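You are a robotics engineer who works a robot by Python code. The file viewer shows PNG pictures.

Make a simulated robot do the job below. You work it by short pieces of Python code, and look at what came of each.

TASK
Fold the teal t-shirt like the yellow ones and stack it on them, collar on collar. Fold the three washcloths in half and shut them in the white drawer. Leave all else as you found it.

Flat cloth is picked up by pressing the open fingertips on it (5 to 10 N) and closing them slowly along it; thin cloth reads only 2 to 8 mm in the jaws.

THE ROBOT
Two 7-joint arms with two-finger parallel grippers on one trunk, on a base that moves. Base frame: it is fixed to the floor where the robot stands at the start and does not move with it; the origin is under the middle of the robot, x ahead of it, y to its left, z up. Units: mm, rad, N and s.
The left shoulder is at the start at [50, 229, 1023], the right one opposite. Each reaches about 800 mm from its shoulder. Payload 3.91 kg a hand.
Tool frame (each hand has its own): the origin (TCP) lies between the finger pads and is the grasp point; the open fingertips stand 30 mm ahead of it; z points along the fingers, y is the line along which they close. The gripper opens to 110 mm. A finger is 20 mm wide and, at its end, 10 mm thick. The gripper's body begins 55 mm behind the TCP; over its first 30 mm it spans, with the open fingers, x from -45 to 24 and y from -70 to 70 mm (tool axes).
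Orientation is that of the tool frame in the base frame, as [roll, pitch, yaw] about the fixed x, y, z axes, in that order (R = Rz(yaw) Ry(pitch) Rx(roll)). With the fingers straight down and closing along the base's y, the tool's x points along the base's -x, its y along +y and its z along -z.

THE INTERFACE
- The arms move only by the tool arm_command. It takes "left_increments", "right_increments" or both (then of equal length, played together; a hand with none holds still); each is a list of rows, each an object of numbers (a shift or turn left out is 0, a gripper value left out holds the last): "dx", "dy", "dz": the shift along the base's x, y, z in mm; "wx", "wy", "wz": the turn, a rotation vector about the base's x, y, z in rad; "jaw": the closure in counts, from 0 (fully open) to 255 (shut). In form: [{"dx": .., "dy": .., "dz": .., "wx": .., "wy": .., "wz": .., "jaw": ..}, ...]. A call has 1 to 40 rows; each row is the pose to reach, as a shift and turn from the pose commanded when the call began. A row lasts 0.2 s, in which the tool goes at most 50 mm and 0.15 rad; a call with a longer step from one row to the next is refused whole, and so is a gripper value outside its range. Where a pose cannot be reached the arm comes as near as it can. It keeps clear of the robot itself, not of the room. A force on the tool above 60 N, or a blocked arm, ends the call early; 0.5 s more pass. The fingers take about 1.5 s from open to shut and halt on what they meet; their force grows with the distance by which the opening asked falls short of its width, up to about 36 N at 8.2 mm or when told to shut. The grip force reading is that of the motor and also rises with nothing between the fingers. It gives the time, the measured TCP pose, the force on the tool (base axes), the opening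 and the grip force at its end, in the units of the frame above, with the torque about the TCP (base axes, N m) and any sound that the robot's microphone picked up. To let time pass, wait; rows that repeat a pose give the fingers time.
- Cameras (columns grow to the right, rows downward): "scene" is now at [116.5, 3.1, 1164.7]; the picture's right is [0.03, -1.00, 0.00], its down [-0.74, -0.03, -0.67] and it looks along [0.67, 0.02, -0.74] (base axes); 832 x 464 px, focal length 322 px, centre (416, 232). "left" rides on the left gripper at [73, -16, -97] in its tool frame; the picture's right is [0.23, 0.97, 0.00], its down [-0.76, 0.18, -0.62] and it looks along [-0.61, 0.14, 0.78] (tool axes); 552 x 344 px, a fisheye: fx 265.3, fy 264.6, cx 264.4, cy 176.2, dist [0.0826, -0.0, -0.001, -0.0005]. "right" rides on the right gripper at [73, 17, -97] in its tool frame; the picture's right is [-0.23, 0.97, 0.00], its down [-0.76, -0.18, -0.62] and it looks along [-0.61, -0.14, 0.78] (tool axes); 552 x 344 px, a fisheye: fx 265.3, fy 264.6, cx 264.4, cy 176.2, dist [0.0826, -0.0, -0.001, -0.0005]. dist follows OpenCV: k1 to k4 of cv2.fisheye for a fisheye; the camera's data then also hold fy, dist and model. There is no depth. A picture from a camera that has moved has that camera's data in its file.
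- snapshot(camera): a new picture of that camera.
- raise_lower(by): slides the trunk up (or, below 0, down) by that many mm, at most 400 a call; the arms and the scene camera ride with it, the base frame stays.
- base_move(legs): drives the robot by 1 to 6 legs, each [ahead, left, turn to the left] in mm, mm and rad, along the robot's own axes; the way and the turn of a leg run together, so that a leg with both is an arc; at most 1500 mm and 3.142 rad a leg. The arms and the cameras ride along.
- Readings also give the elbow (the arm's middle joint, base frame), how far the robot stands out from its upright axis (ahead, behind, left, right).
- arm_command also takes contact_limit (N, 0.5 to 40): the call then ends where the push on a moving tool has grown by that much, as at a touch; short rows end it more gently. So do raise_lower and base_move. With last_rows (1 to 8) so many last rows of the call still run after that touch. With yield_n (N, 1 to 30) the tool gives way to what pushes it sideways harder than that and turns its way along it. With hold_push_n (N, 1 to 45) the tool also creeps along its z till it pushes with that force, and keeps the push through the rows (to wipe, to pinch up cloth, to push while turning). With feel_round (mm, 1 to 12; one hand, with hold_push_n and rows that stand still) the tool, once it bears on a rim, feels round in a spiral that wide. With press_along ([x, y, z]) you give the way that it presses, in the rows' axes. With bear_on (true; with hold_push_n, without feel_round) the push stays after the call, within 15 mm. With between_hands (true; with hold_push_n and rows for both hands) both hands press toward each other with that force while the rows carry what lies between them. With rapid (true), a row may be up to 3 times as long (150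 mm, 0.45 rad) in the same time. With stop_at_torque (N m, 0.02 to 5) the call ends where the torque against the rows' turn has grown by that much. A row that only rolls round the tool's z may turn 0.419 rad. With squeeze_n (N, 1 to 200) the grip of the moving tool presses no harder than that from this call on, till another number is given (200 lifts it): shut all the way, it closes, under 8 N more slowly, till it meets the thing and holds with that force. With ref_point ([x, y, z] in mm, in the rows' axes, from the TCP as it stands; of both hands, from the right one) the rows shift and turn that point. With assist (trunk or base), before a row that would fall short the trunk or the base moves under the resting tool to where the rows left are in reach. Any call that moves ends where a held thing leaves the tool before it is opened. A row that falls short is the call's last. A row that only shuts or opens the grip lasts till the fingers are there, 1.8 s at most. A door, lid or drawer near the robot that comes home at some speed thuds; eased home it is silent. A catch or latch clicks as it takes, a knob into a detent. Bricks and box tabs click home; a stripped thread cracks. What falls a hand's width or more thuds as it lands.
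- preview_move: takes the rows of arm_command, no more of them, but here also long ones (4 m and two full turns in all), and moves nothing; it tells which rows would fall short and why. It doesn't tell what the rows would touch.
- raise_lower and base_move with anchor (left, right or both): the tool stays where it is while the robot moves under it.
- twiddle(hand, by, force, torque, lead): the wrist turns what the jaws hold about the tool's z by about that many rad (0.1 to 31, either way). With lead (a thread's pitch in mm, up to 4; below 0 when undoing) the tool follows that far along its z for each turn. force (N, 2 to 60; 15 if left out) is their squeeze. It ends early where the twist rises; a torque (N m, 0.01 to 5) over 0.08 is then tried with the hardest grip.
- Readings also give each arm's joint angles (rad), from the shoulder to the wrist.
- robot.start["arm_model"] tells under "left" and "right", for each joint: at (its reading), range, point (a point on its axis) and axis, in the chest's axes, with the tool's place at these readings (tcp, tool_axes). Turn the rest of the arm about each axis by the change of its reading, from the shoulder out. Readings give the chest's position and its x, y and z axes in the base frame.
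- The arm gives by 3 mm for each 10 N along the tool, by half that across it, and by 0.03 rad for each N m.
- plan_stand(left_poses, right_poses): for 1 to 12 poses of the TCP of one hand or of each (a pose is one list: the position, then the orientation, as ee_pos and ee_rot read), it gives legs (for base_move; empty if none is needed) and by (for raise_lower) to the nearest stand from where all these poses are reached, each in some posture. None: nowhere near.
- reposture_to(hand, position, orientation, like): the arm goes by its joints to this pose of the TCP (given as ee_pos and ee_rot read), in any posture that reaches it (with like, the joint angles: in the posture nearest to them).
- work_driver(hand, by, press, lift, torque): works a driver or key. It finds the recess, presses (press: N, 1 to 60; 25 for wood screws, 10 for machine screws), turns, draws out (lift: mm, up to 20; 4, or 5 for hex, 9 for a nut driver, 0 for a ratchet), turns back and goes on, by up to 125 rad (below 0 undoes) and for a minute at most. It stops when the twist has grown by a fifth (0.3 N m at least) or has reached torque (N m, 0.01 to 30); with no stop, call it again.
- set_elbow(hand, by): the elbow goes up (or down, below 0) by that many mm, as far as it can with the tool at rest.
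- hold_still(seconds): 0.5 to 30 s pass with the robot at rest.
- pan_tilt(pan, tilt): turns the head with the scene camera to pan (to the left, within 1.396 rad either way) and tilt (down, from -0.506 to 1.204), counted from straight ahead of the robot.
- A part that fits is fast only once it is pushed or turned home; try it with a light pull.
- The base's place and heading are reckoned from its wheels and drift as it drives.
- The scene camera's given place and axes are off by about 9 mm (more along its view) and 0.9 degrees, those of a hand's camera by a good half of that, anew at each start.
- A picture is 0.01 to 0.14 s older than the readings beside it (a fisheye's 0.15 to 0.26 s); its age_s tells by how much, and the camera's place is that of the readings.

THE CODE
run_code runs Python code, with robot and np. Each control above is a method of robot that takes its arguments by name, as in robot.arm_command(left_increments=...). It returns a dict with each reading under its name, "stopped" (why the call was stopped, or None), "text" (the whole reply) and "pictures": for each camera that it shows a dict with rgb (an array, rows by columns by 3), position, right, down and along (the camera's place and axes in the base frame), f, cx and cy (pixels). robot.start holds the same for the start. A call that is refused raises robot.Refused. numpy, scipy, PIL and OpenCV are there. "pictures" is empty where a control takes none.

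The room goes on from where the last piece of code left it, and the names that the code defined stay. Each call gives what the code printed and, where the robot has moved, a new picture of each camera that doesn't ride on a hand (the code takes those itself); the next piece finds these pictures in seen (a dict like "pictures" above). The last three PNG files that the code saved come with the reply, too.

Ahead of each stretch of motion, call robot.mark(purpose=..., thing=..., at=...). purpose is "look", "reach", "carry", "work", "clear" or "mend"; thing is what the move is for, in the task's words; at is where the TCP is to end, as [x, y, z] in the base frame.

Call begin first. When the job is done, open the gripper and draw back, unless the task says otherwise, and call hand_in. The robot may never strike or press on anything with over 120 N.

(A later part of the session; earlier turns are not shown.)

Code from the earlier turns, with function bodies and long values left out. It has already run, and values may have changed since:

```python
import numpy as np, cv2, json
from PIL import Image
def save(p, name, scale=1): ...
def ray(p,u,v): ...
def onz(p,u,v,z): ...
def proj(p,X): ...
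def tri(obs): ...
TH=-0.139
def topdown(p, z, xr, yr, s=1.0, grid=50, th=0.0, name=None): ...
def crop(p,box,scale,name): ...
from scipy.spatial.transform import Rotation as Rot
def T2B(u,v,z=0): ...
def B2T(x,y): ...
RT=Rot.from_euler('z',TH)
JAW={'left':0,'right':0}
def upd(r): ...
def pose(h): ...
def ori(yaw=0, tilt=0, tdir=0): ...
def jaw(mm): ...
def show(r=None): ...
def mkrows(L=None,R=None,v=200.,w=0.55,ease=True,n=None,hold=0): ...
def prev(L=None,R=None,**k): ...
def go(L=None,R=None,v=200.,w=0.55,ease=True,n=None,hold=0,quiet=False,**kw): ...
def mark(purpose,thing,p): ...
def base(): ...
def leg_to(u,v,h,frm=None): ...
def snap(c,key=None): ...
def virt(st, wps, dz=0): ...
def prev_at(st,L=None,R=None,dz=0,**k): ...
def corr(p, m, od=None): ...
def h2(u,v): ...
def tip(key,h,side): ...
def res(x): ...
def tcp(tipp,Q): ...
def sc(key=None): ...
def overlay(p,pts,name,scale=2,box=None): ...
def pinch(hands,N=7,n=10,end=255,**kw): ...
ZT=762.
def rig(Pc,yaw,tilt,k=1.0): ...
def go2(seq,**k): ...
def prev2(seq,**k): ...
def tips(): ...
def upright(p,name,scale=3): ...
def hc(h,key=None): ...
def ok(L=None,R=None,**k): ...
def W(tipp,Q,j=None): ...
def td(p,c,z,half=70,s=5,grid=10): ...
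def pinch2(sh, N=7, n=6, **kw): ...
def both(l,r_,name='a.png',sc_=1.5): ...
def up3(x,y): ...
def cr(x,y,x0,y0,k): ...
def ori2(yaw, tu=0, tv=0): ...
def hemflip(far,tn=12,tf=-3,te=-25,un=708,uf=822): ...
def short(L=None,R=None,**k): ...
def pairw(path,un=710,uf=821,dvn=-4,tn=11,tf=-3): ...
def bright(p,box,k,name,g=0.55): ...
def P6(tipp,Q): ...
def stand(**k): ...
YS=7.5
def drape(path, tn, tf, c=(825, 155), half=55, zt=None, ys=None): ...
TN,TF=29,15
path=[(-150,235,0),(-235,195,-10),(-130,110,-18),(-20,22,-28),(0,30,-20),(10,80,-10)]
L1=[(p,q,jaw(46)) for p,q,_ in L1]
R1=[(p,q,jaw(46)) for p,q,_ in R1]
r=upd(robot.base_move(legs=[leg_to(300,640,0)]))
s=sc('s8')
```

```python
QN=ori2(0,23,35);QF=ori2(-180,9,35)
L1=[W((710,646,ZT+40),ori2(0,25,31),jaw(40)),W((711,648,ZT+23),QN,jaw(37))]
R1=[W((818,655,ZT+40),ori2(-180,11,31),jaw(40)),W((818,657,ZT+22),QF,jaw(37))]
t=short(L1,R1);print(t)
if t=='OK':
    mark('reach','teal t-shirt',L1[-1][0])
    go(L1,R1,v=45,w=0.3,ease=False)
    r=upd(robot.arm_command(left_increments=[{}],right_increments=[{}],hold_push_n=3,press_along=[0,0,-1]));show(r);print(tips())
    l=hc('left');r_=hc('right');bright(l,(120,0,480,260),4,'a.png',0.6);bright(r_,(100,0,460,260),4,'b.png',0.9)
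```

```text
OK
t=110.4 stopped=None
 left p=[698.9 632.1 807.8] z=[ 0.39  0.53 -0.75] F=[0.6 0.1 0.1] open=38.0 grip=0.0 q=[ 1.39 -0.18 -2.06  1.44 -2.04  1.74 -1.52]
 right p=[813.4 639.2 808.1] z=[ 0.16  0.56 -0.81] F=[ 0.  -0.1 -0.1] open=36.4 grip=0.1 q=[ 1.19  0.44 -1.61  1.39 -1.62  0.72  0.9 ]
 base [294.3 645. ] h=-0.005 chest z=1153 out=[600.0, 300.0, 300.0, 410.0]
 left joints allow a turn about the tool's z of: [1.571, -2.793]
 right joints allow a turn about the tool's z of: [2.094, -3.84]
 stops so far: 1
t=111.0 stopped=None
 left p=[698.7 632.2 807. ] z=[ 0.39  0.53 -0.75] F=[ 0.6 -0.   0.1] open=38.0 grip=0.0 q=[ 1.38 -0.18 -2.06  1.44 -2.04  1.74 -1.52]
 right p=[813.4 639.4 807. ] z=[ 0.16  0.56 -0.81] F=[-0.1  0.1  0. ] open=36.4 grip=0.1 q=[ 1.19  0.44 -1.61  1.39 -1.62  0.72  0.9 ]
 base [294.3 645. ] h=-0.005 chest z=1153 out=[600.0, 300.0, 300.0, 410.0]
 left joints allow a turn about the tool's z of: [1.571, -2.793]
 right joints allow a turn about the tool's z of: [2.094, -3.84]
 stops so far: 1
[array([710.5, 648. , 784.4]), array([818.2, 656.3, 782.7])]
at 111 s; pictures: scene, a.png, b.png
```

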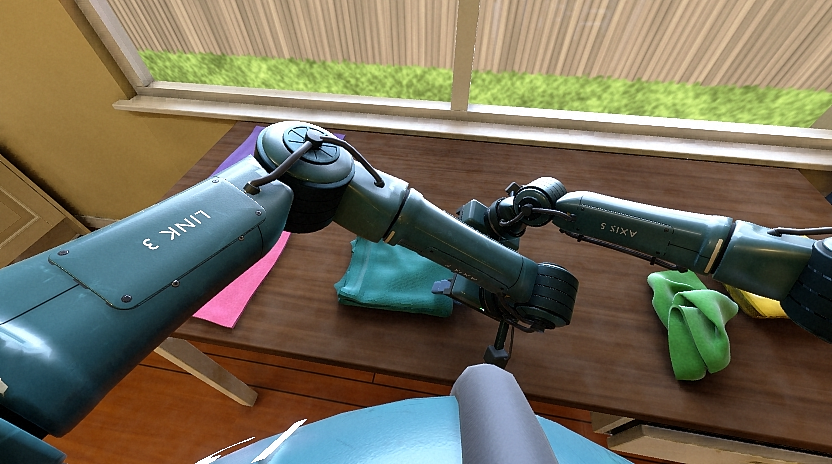

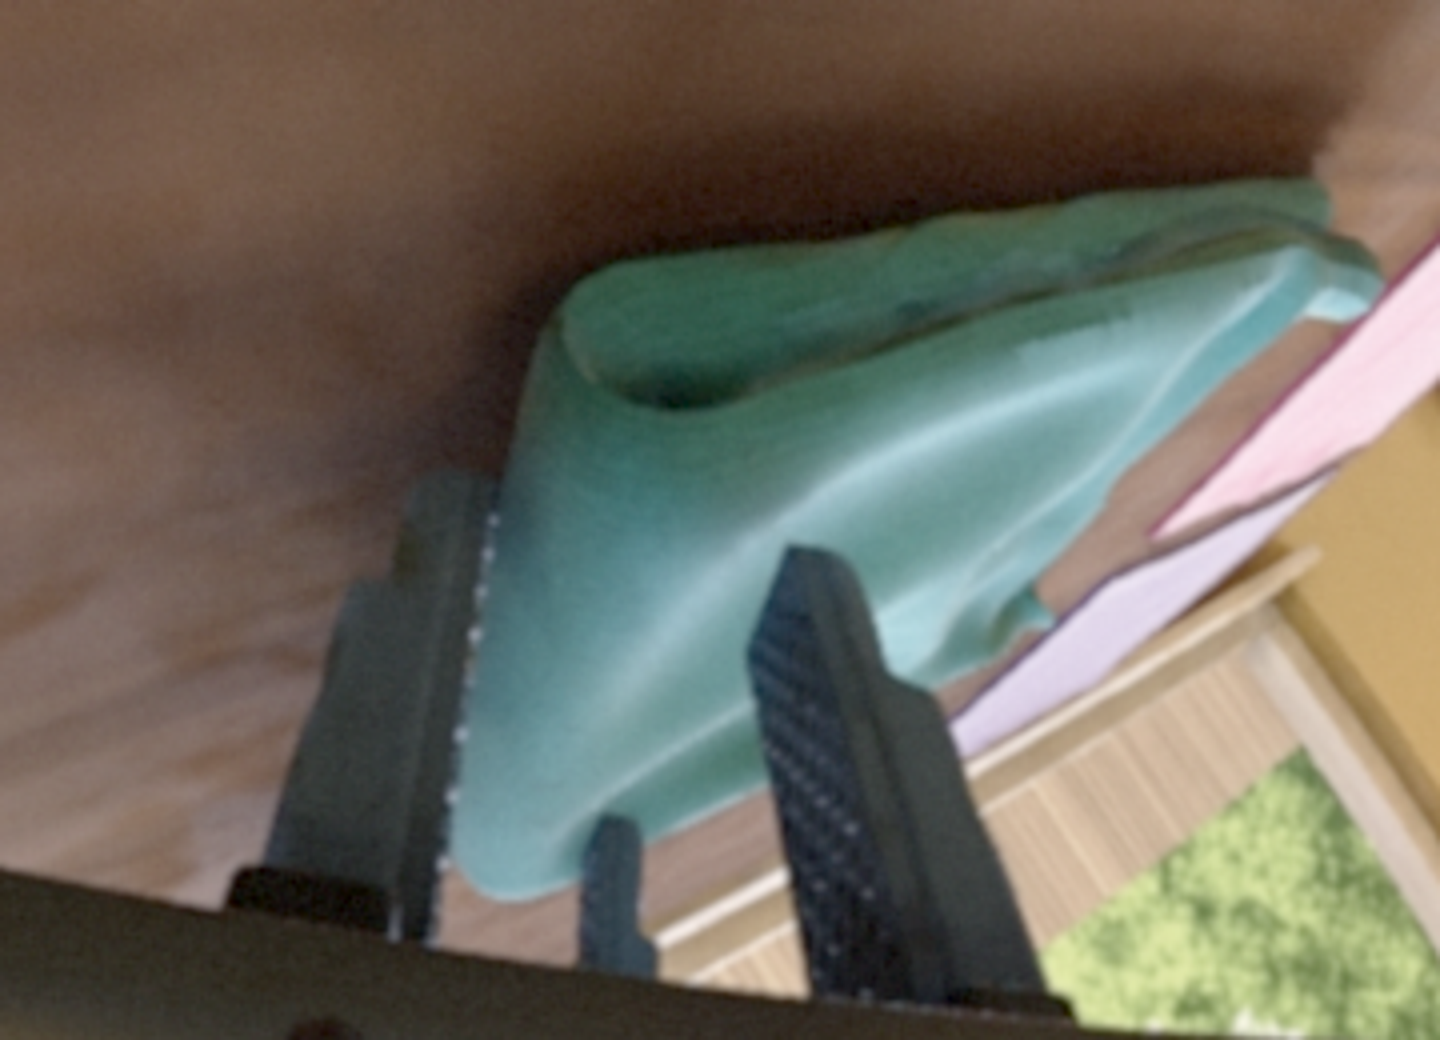

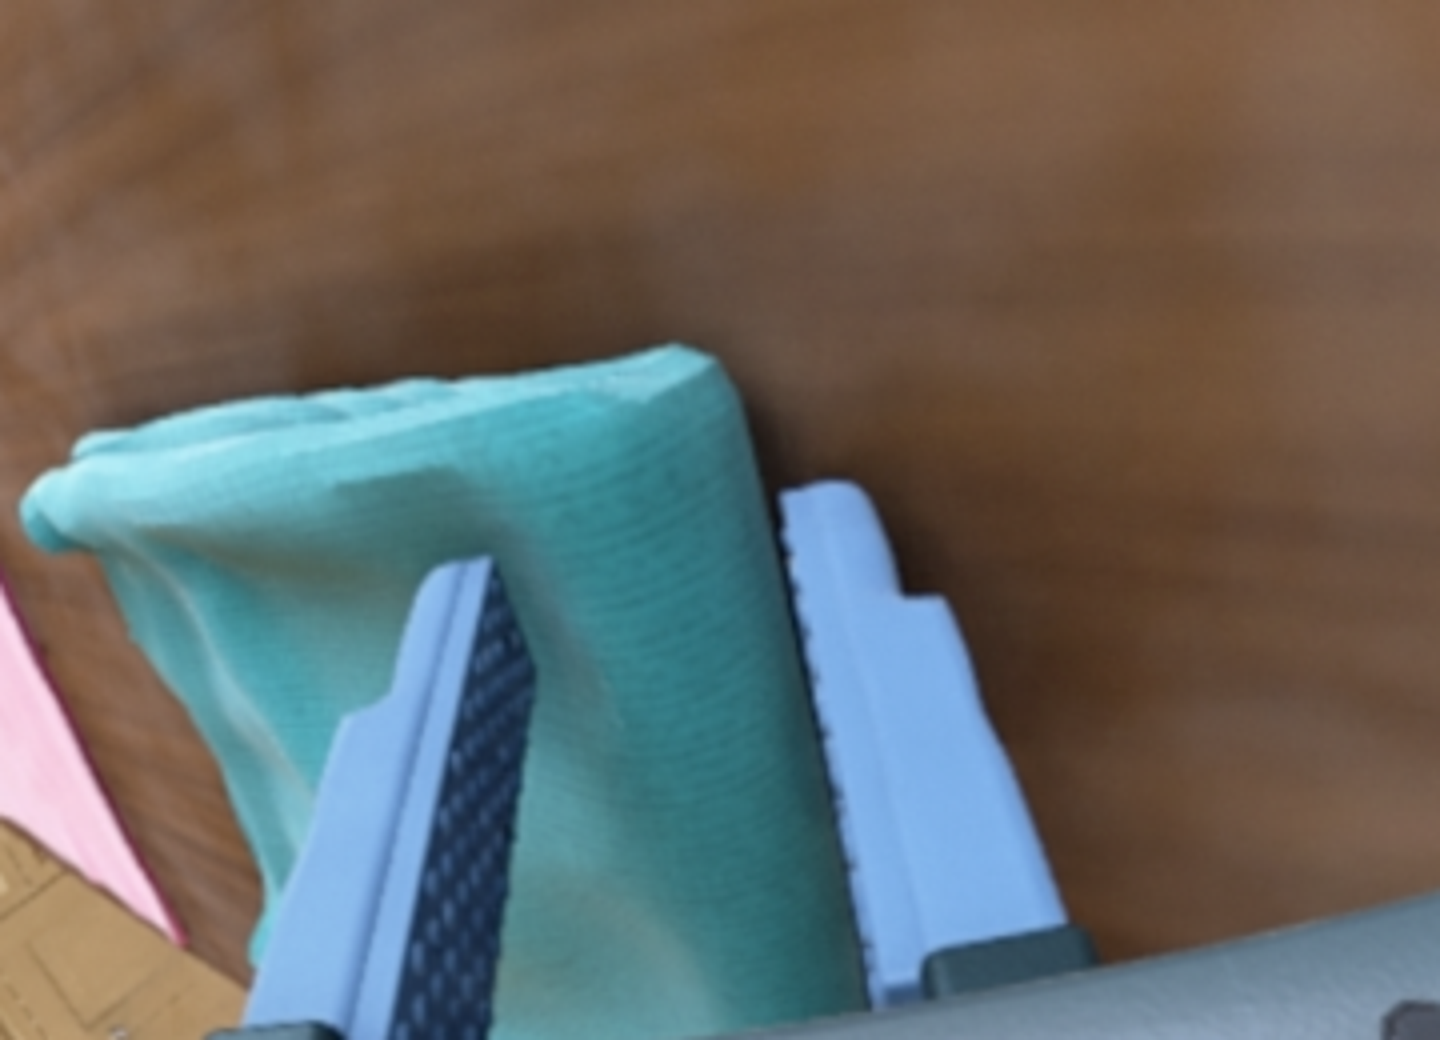

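```python
a,b=tips()
L1=[W(a+[0,3,-3.5],QN,jaw(36)),W(a+[0,12,-10.5],QN,jaw(12))];R1=[W(b+[0,3,-3],QF,jaw(35)),W(b+[0,12,-10],QF,jaw(12))]
mark('carry','teal t-shirt',L1[-1][0])
o=mkrows(L1,R1,n=5,ease=False)
for k in o: o[k]+= [dict(o[k][-1],jaw=255) for _ in range(3)]
r=upd(robot.arm_command(**o));JAW.update(left=255,right=255);show(r);print(tips())
l=hc('left');r_=hc('right');bright(l,(120,0,480,260),4,'a.png',0.6);bright(r_,(100,0,460,260),4,'b.png',0.9)
```

```text
t=117.8 stopped=None
 left p=[699.  643.7 798. ] z=[ 0.39  0.53 -0.75] F=[ 0.9 -0.4  4.8] open=8.2 grip=20.4 q=[ 1.38 -0.16 -2.08  1.45 -2.06  1.73 -1.52]
 right p=[813.6 652.1 799.8] z=[ 0.15  0.57 -0.81] F=[ 0.2 -1.2  5.2] open=8.4 grip=19.8 q=[ 1.17  0.4  -1.61  1.34 -1.61  0.72  0.88]
 base [294.3 645. ] h=-0.005 chest z=1153 out=[600.0, 300.0, 300.0, 390.0]
 left joints allow a turn about the tool's z of: [1.571, -4.712]
 right joints allow a turn about the tool's z of: [2.094, -3.84]
 stops so far: 1
[array([710.7, 659.6, 775.5]), array([818.1, 669.3, 775.6])]
at 119 s; pictures: scene, a.png, b.png
```

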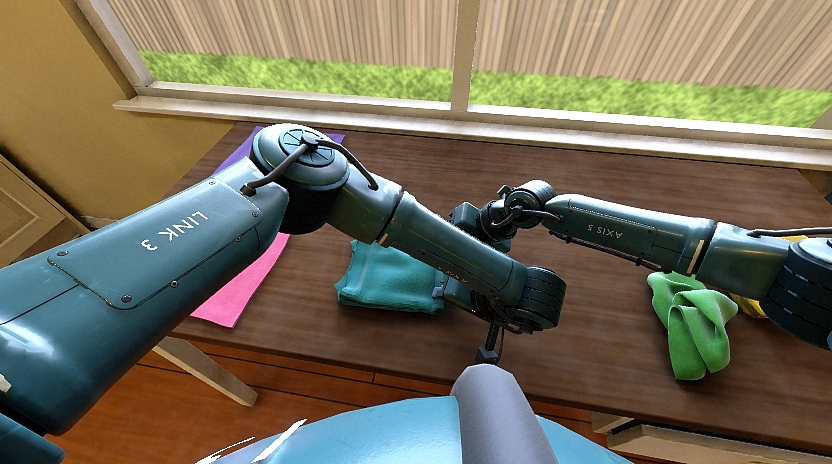

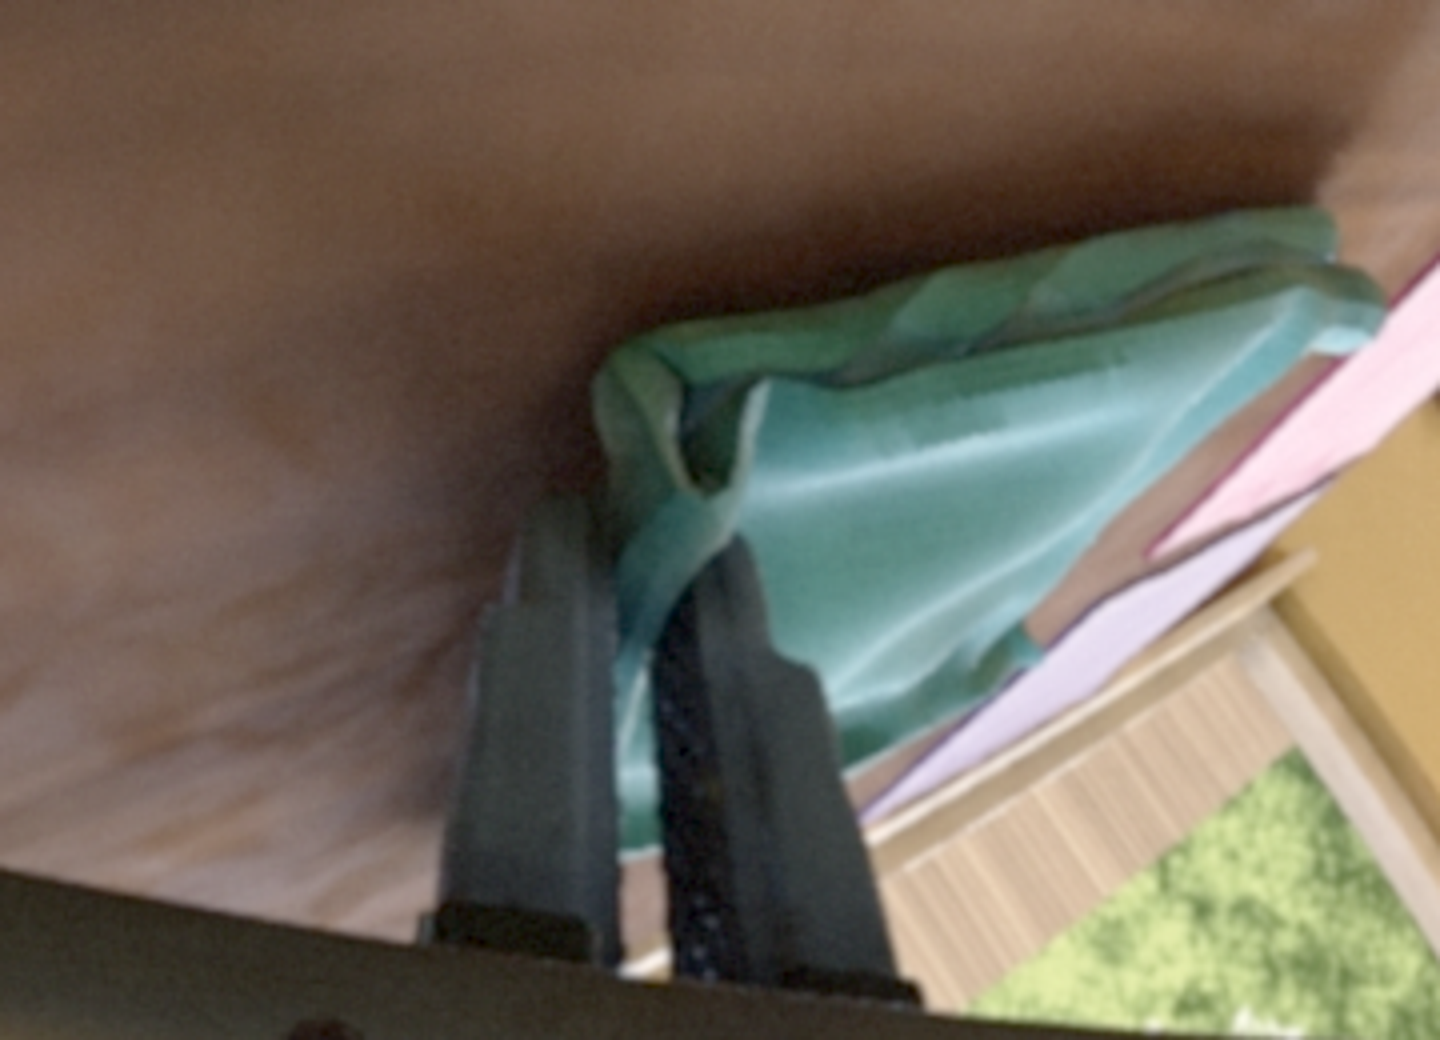

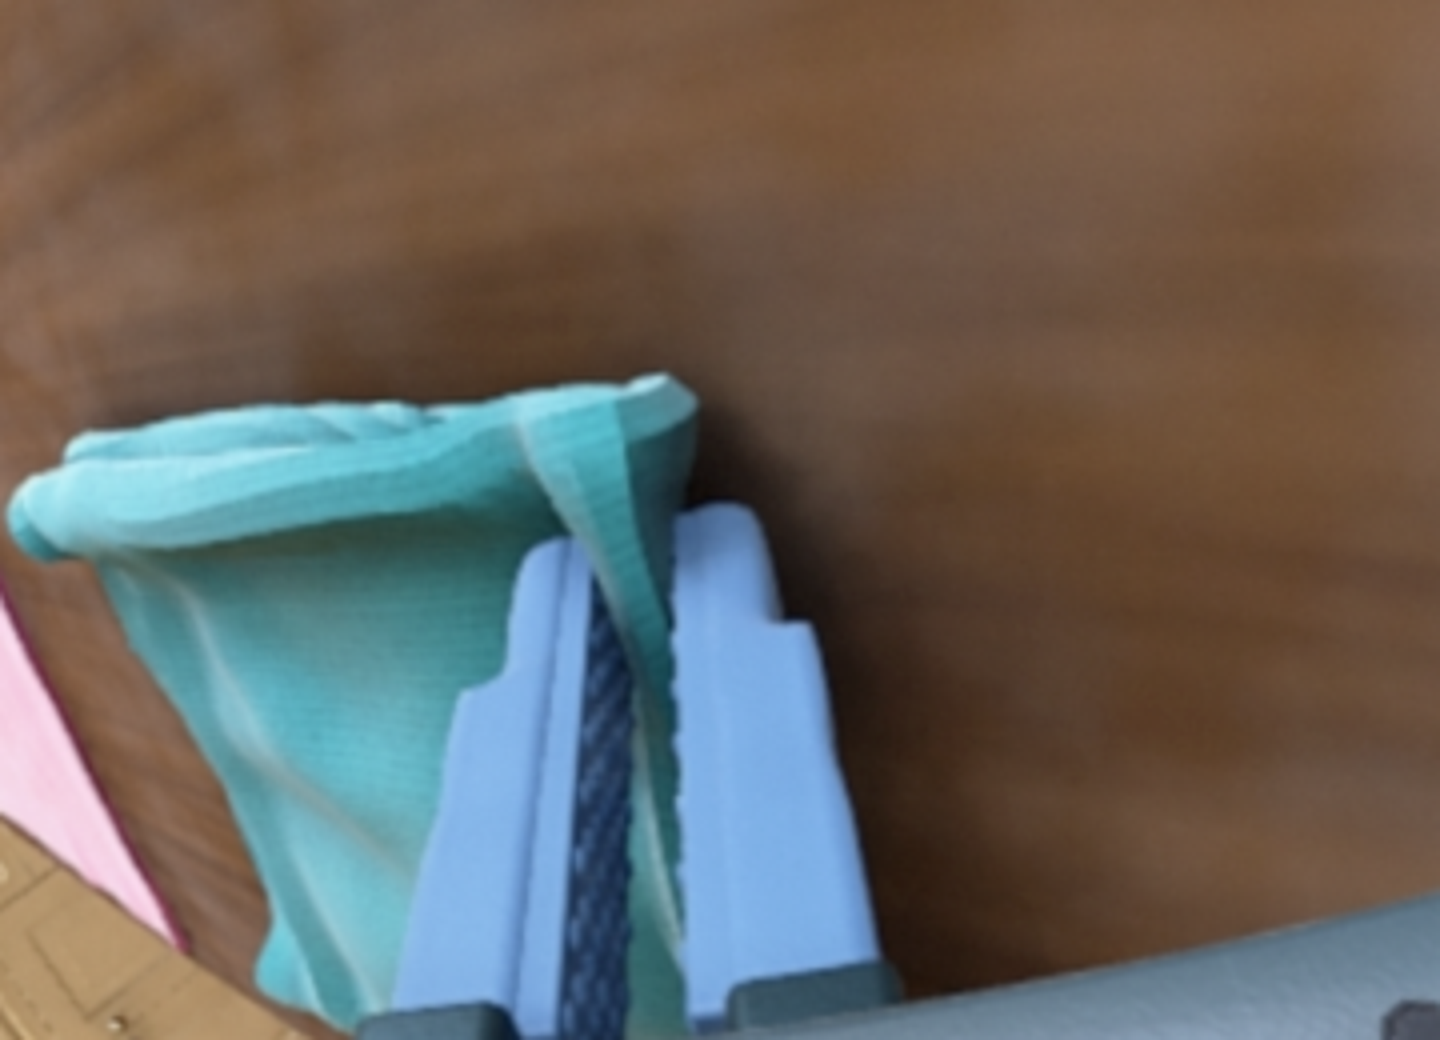

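```python
def pw(path):
    return [W((711,v-9,ZT+z),ori2(0,tn,t)) for v,z,t,tn in path],[W((818.5,v,ZT+z),ori2(-180,tn-14,t)) for v,z,t,tn in path]
L1,R1=pw([(671,25,35,23),(690,90,26,23),(735,185,10,26),(720,240,2,28),(670,285,0,29)])
t=short(L1,R1);print(t)
if t=='OK':
    mark('carry','teal t-shirt',L1[-1][0])
    go(L1,R1,v=110)
    s=sc();l=hc('left');r_=hc('right');both(l,r_);save(s,'b.png',2)
```

```text
OK
t=124.6 stopped=None
 left p=[ 696.5  661.5 1071.3] z=[ 0.48  0.   -0.88] F=[ 1.8  0.3 -0.9] open=7.6 grip=18.9 q=[ 1.85  0.35 -1.54  2.06 -1.78  1.63 -1.44]
 right p=[ 810.3  669.5 1073. ] z=[ 0.26 -0.   -0.97] F=[-1.6  0.3 -0.2] open=7.6 grip=16.2 q=[ 1.84  0.13 -1.61  1.35 -1.55  1.54  1.22]
 base [294.3 645. ] h=-0.005 chest z=1154 out=[590.0, 300.0, 380.0, 310.0]
 left joints allow a turn about the tool's z of: [1.571, -4.538]
 right joints allow a turn about the tool's z of: [1.745, -4.189]
 stops so far: 1
at 126 s; pictures: scene, a.png, b.png
```

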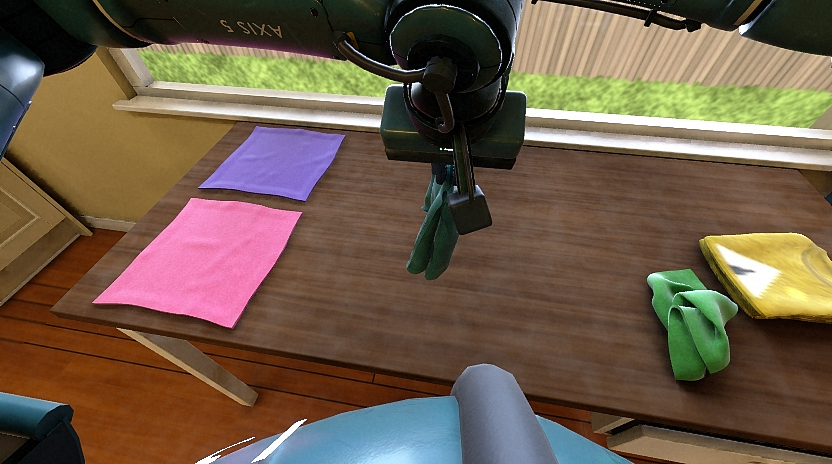

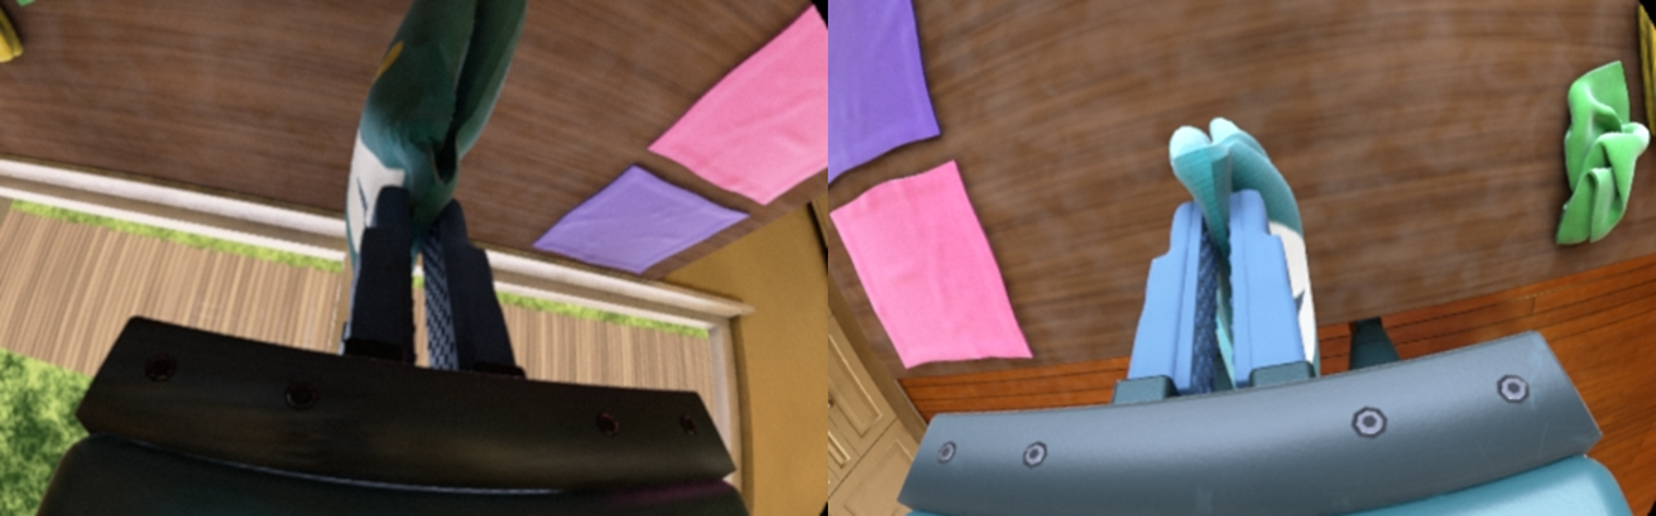

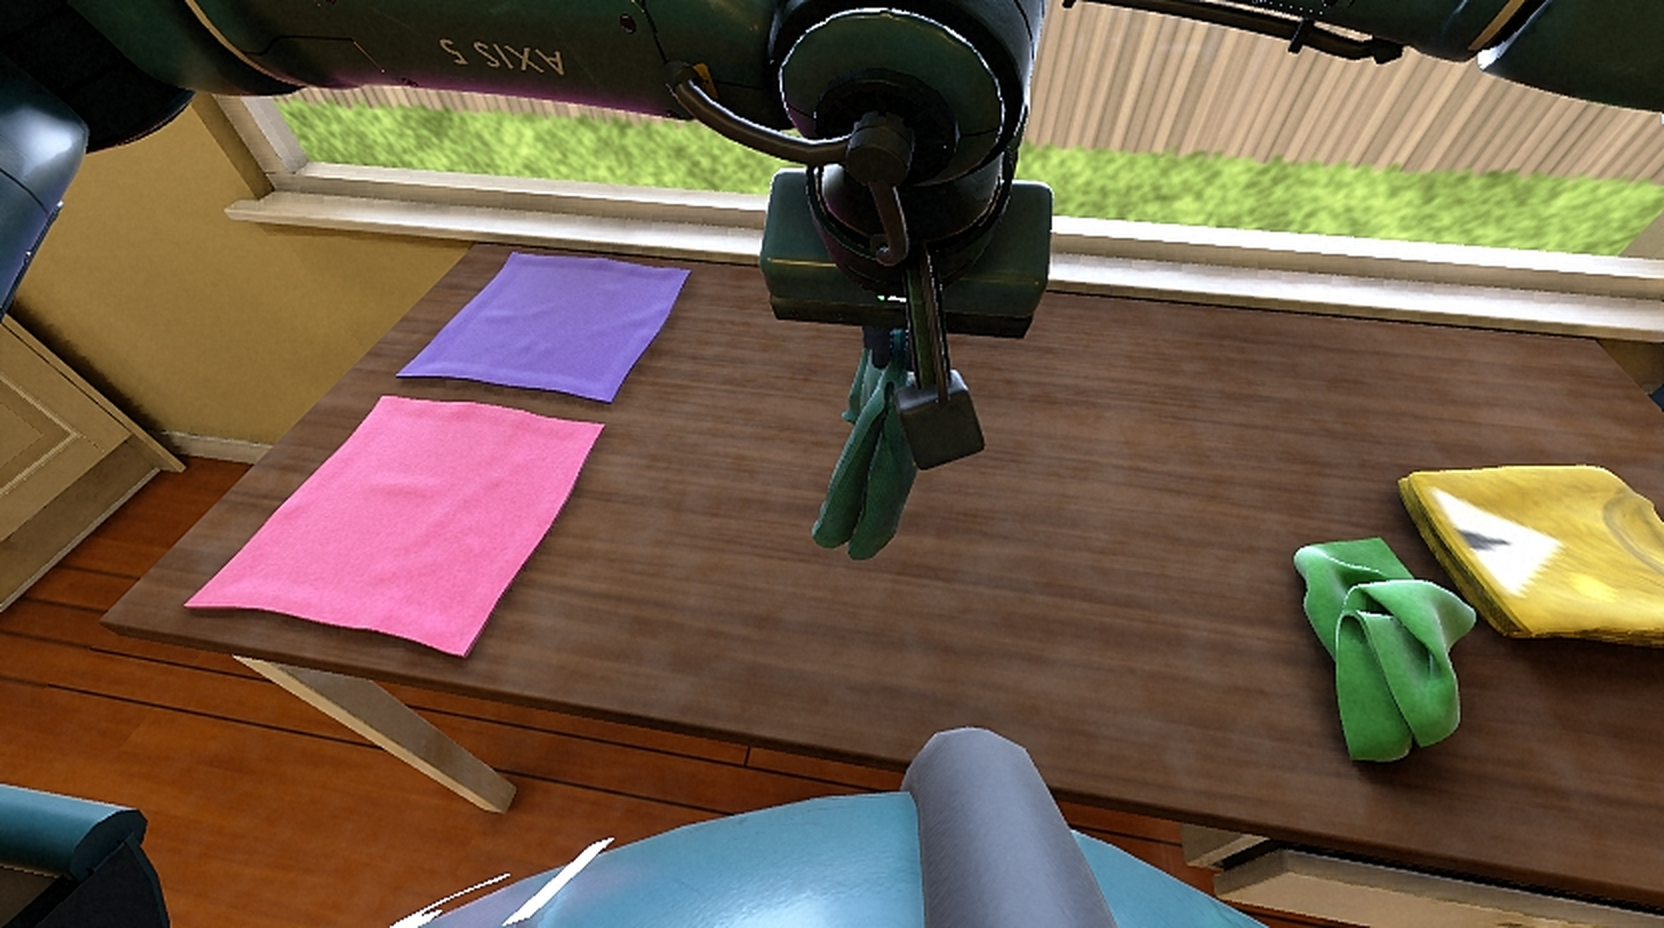

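```python
mark('carry','teal t-shirt',(695,140,1071))
r=upd(robot.base_move(legs=[leg_to(292,122,0)]));show(r);print(tips())
s=sc('s9');l=hc('left','l9');r_=hc('right','r9');both(l,r_);save(s,'b.png',2)
Image.fromarray(np.hstack([topdown(p,ZT+36,(700,1000),(-110,200),1.8,20,TH) for p in (s,l,r_)])).save('c.png')
```

```text
t=130.8 stopped=None
 left p=[ 695.9  113.6 1071.3] z=[ 0.48 -0.   -0.88] F=[ 1.7 -0.1 -0.7] open=7.6 grip=18.4 q=[ 1.85  0.35 -1.54  2.06 -1.78  1.63 -1.44]
 right p=[ 809.5  120.  1073.1] z=[ 0.26 -0.01 -0.97] F=[-1.3 -0.3 -0.2] open=7.6 grip=16.4 q=[ 1.84  0.13 -1.61  1.35 -1.55  1.54  1.22]
 base [290.8  99.2] h=-0.010 chest z=1154 out=[590.0, 300.0, 370.0, 310.0]
 stops so far: 1
[array([ 710.4,  113.5, 1045. ]), array([ 817.1,  119.9, 1044.1])]
at 132 s; pictures: scene, a.png, b.png, c.png
```

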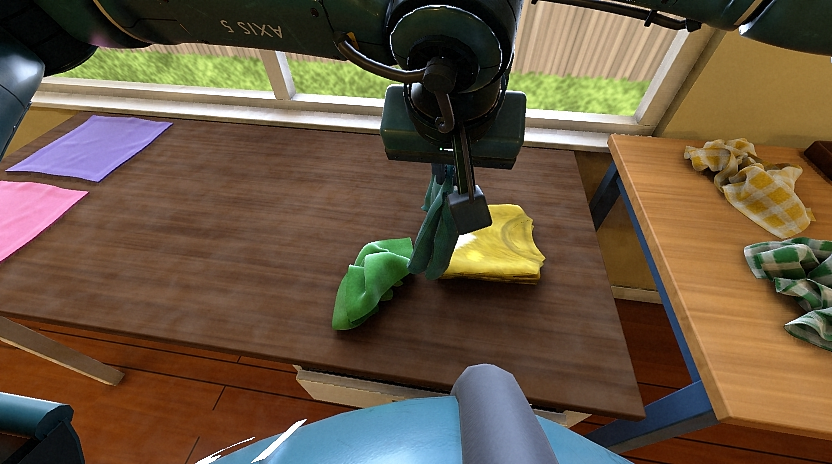

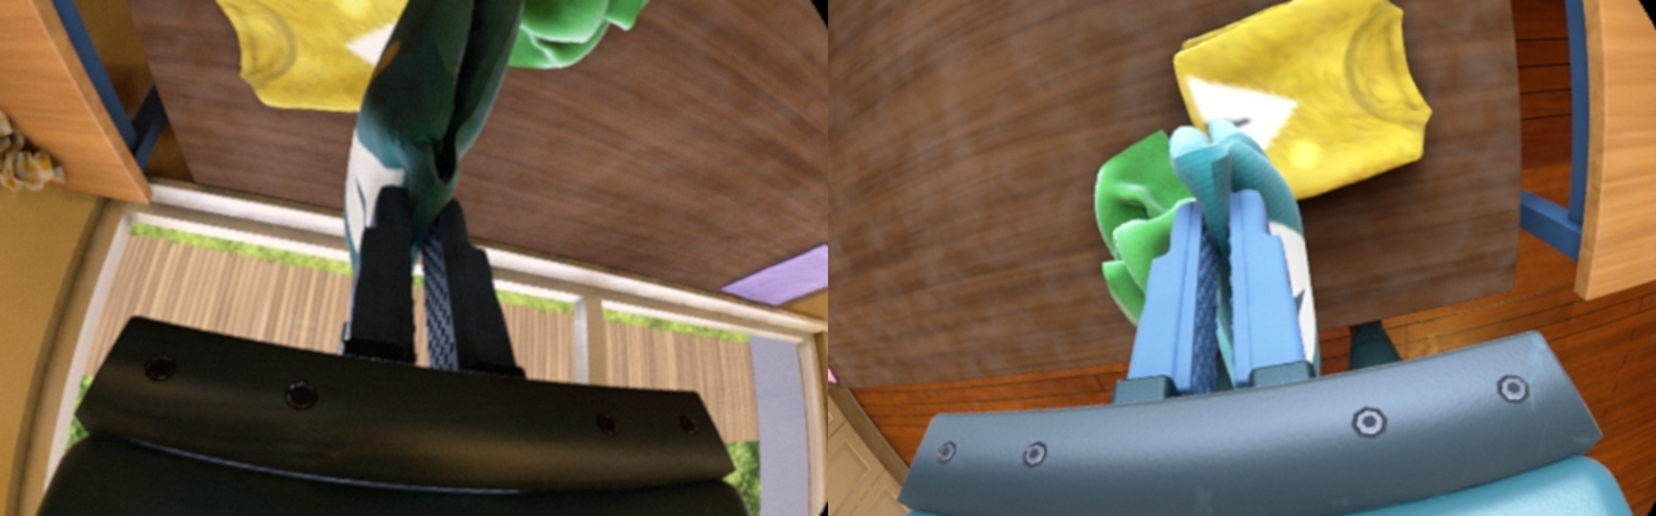

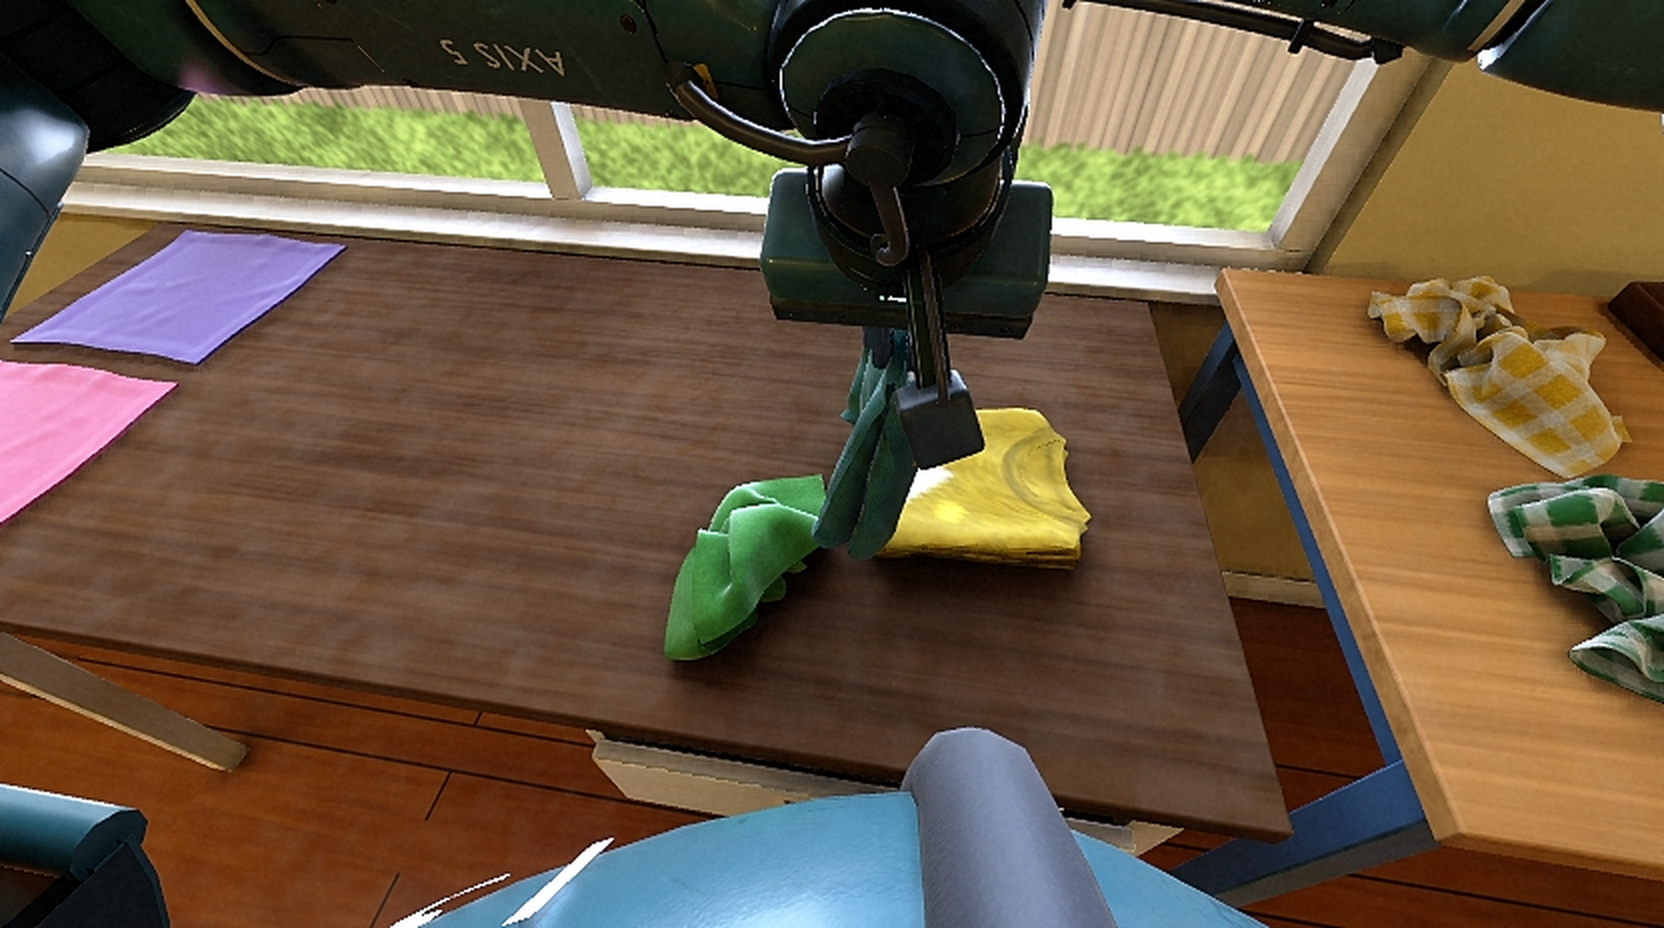

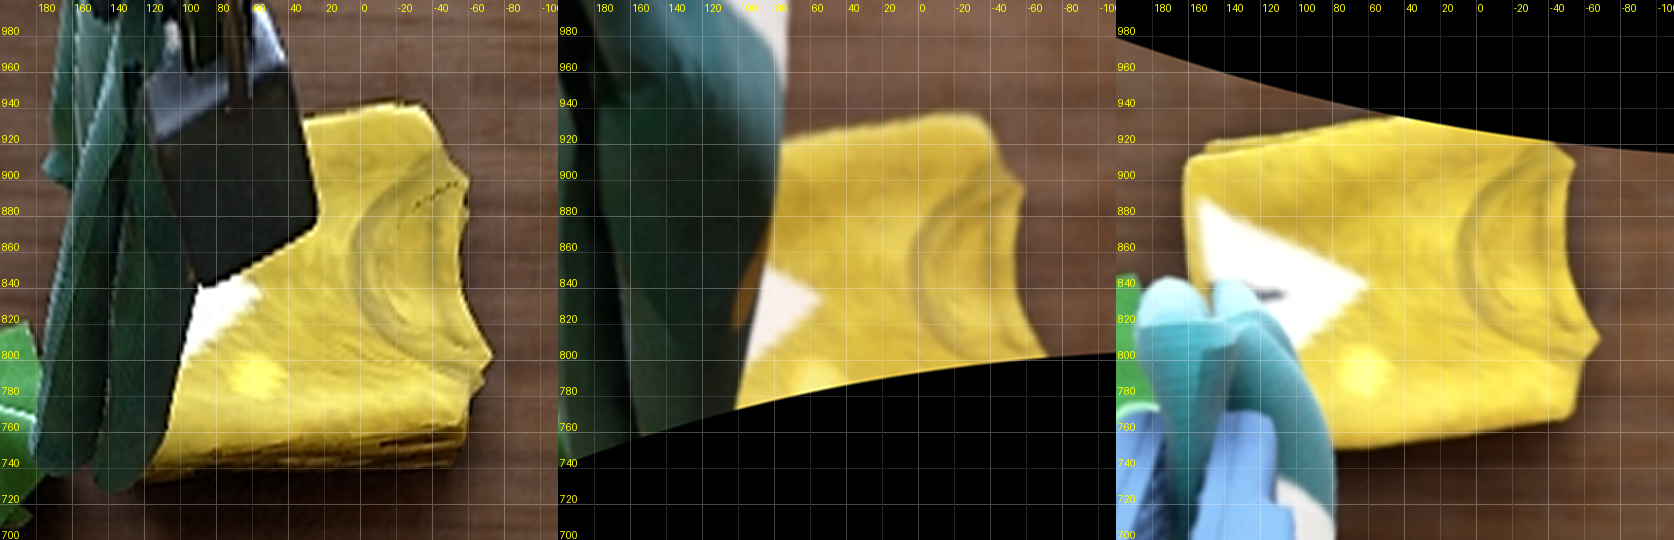

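```python
def drape(path,c=(831,157),ys=7.0,zt=ZT+33):
    Z=Rot.from_euler('z',ys,degrees=True)
    L=[W(np.r_[c,zt]+Z.apply([-53,d-3.5,z]),Z*ori2(0,tn,t)) for d,z,t,tn in path]
    R=[W(np.r_[c,zt]+Z.apply([53,d+3.5,z]),Z*ori2(-180,tn-14,t)) for d,z,t,tn in path]
    return L,R
pA=[(-160,245,-3,29),(-245,222,-8,29),(-252,200,-10,29)]
pB=[(-205,168,-12,29),(-115,100,-18,30),(-45,45,-25,31),(-20,26,-28,32)]
pC=[(-15,27,-27,32),(3,36,-20,32),(10,80,-10,30)]
print(short(*drape(pA)),short(*drape(pA+pB)),short(*drape(pA+pB+pC)))
```

```text
OK 17: right: row 17 (row 17: joint 2 at its end; short by 12.0 mm and 0.017 rad 19: right: row 15, 16 (row 15: joint 2 at its end; short by 9.0 mm and 0.017 rad
at 132 s; pictures: scene
```

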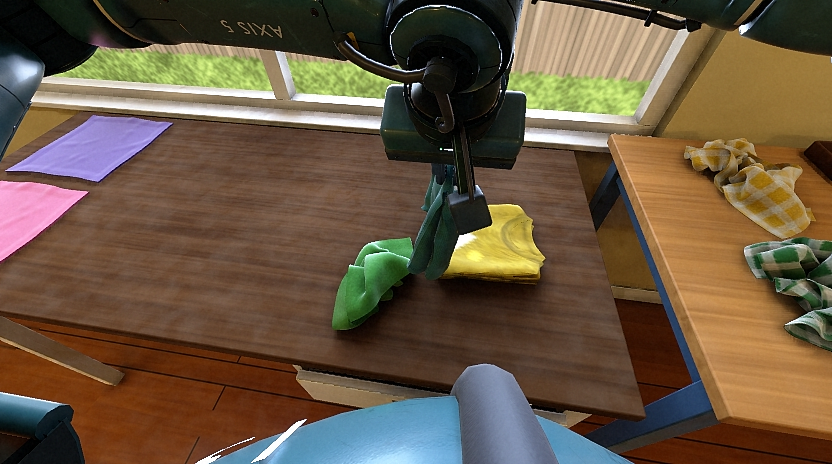

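```python
pB=[(-205,168,-12,29),(-115,100,-17,31),(-45,45,-22,33),(-20,26,-24,34)]
pC=[(-16,27,-23,34),(2,36,-16,34),(8,80,-8,32)]
t=short(*drape(pA+pB+pC),v=100);print(t)
if t=='OK':
    L1,R1=drape(pA)
    mark('carry','teal t-shirt',drape(pB)[0][-1][0])
    go(L1,R1,v=130)
    s=sc();l=hc('left');r_=hc('right');both(l,r_);crop(s,(380,100,700,330),5,'b.png')
```

```text
OK
t=135.2 stopped=None
 left p=[ 794.6 -100.3 1020.8] z=[ 0.5  -0.09 -0.86] F=[ 0.4 -0.4 -0.4] open=7.6 grip=18.2 q=[ 1.7  -0.32 -1.63  1.07 -1.92  1.37 -1.52]
 right p=[ 905.3  -79.3 1022.9] z=[ 0.28 -0.13 -0.95] F=[0.1 0.1 0. ] open=7.4 grip=15.4 q=[ 1.75  0.44 -1.71  1.23 -1.7   1.45  0.63]
 base [290.7  99.3] h=-0.010 chest z=1154 out=[680.0, 300.0, 300.0, 410.0]
 left joints allow a turn about the tool's z of: [1.396, -1.745]
 right joints allow a turn about the tool's z of: [2.269, -3.491]
 stops so far: 1
at 136 s; pictures: scene, a.png, b.png
```

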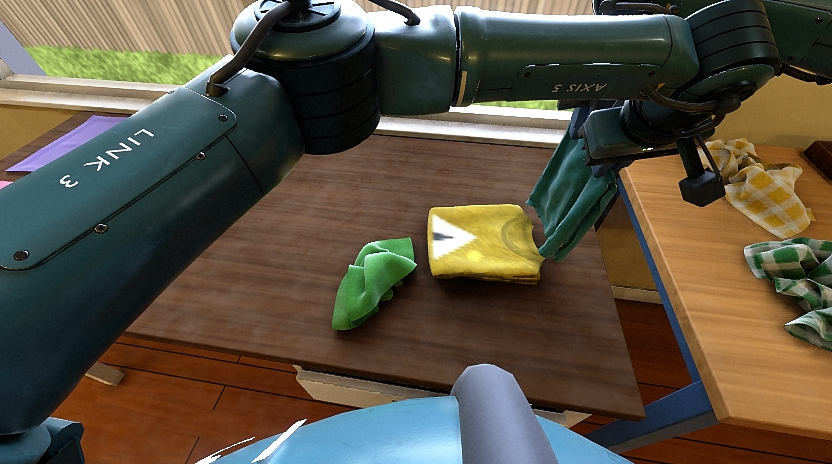

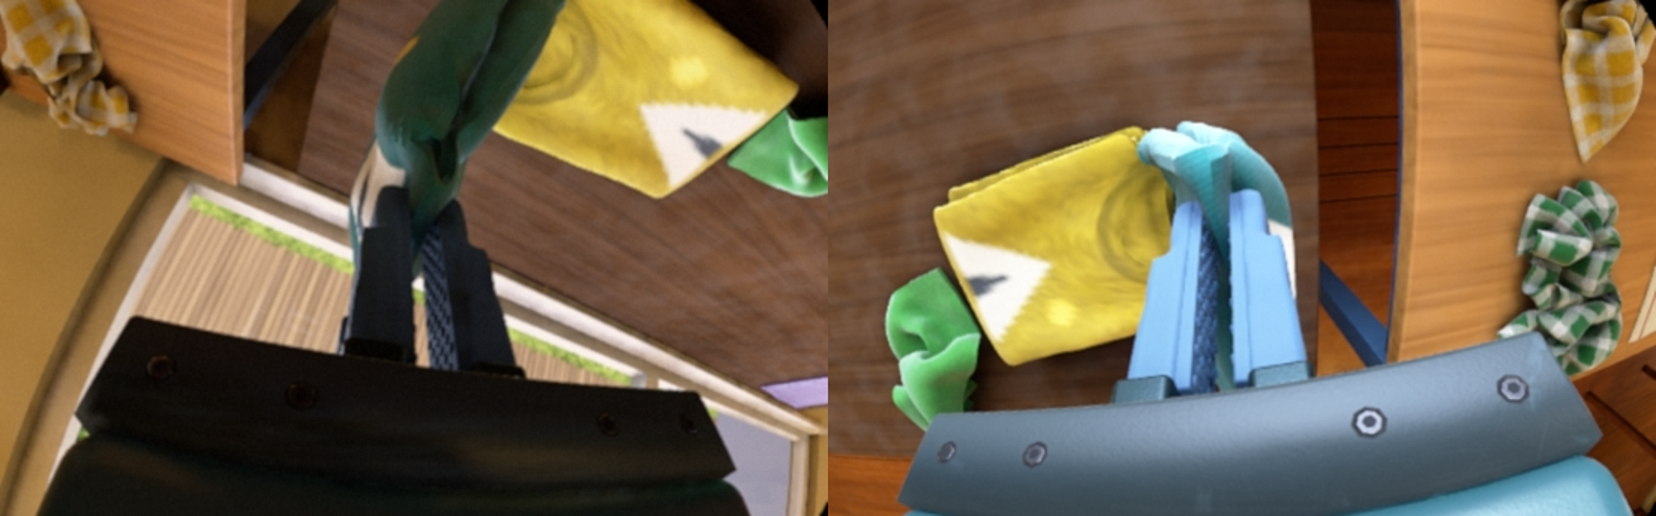

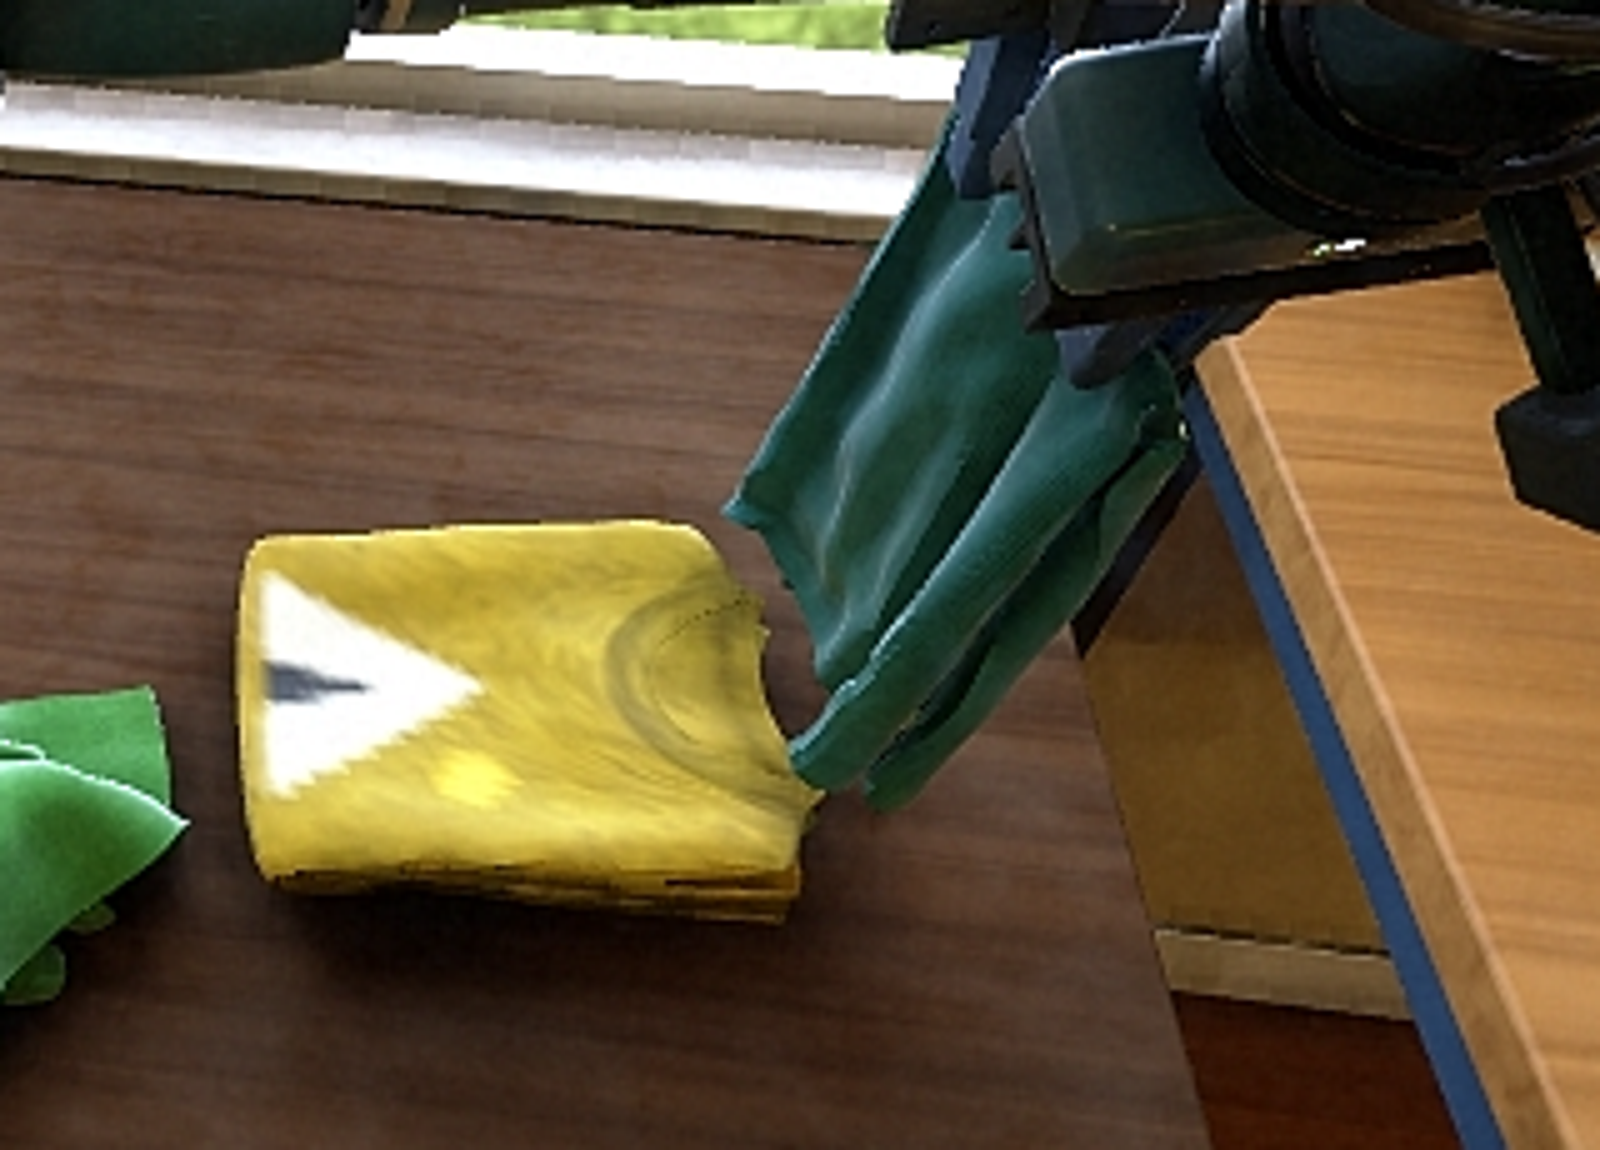

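```python
def onu(p,px,py,u):
    o,d=ray(p,px,py);o=RT.inv().apply(o);d=RT.inv().apply(d);return o+(u-o[0])/d[0]*d
for n,px,u in(('far hem',cr(723,512,380,100,5),945),('near hem',cr(795,770,380,100,5),775),('near shoulder',cr(880,808,380,100,5),775),('mid hem',cr(820,675,380,100,5),850)):
    print(n,onu(s,*px,u)-[0,0,ZT])
X,e=tri([(s,*cr(723,512,380,100,5)),(r_,(1138-828)/1.5,148/1.5)]);print(RT.inv().apply(X)-[0,0,ZT],e)
for n,a_,b_ in(('apex',(485,686),(1050,265)),('corner far',(262,538),(937,208)),('corner near',(268,872),(1008,364))):
    X,e=tri([(s,*cr(*a_,380,100,5)),(r_,(b_[0]-828)/1.5,b_[1]/1.5)]);print(n,RT.inv().apply(X)-[0,0,ZT],e)
```

```text
far hem [945.  -46.3  41.8]
near hem [775.  -47.4  79.9]
near shoulder [775.  -80.9  63.5]
mid hem [850.  -74.   47.6]
[930.8 -39.1  55.8] [2.8, 2.8]
apex [839.3  58.1  37.7] [4.8, 4.8]
corner far [909.8 153.   39.8] [4.0, 4.0]
corner near [740.3 134.7  38.8] [5.0, 5.0]
at 136 s; pictures: none, as the robot has not moved
```

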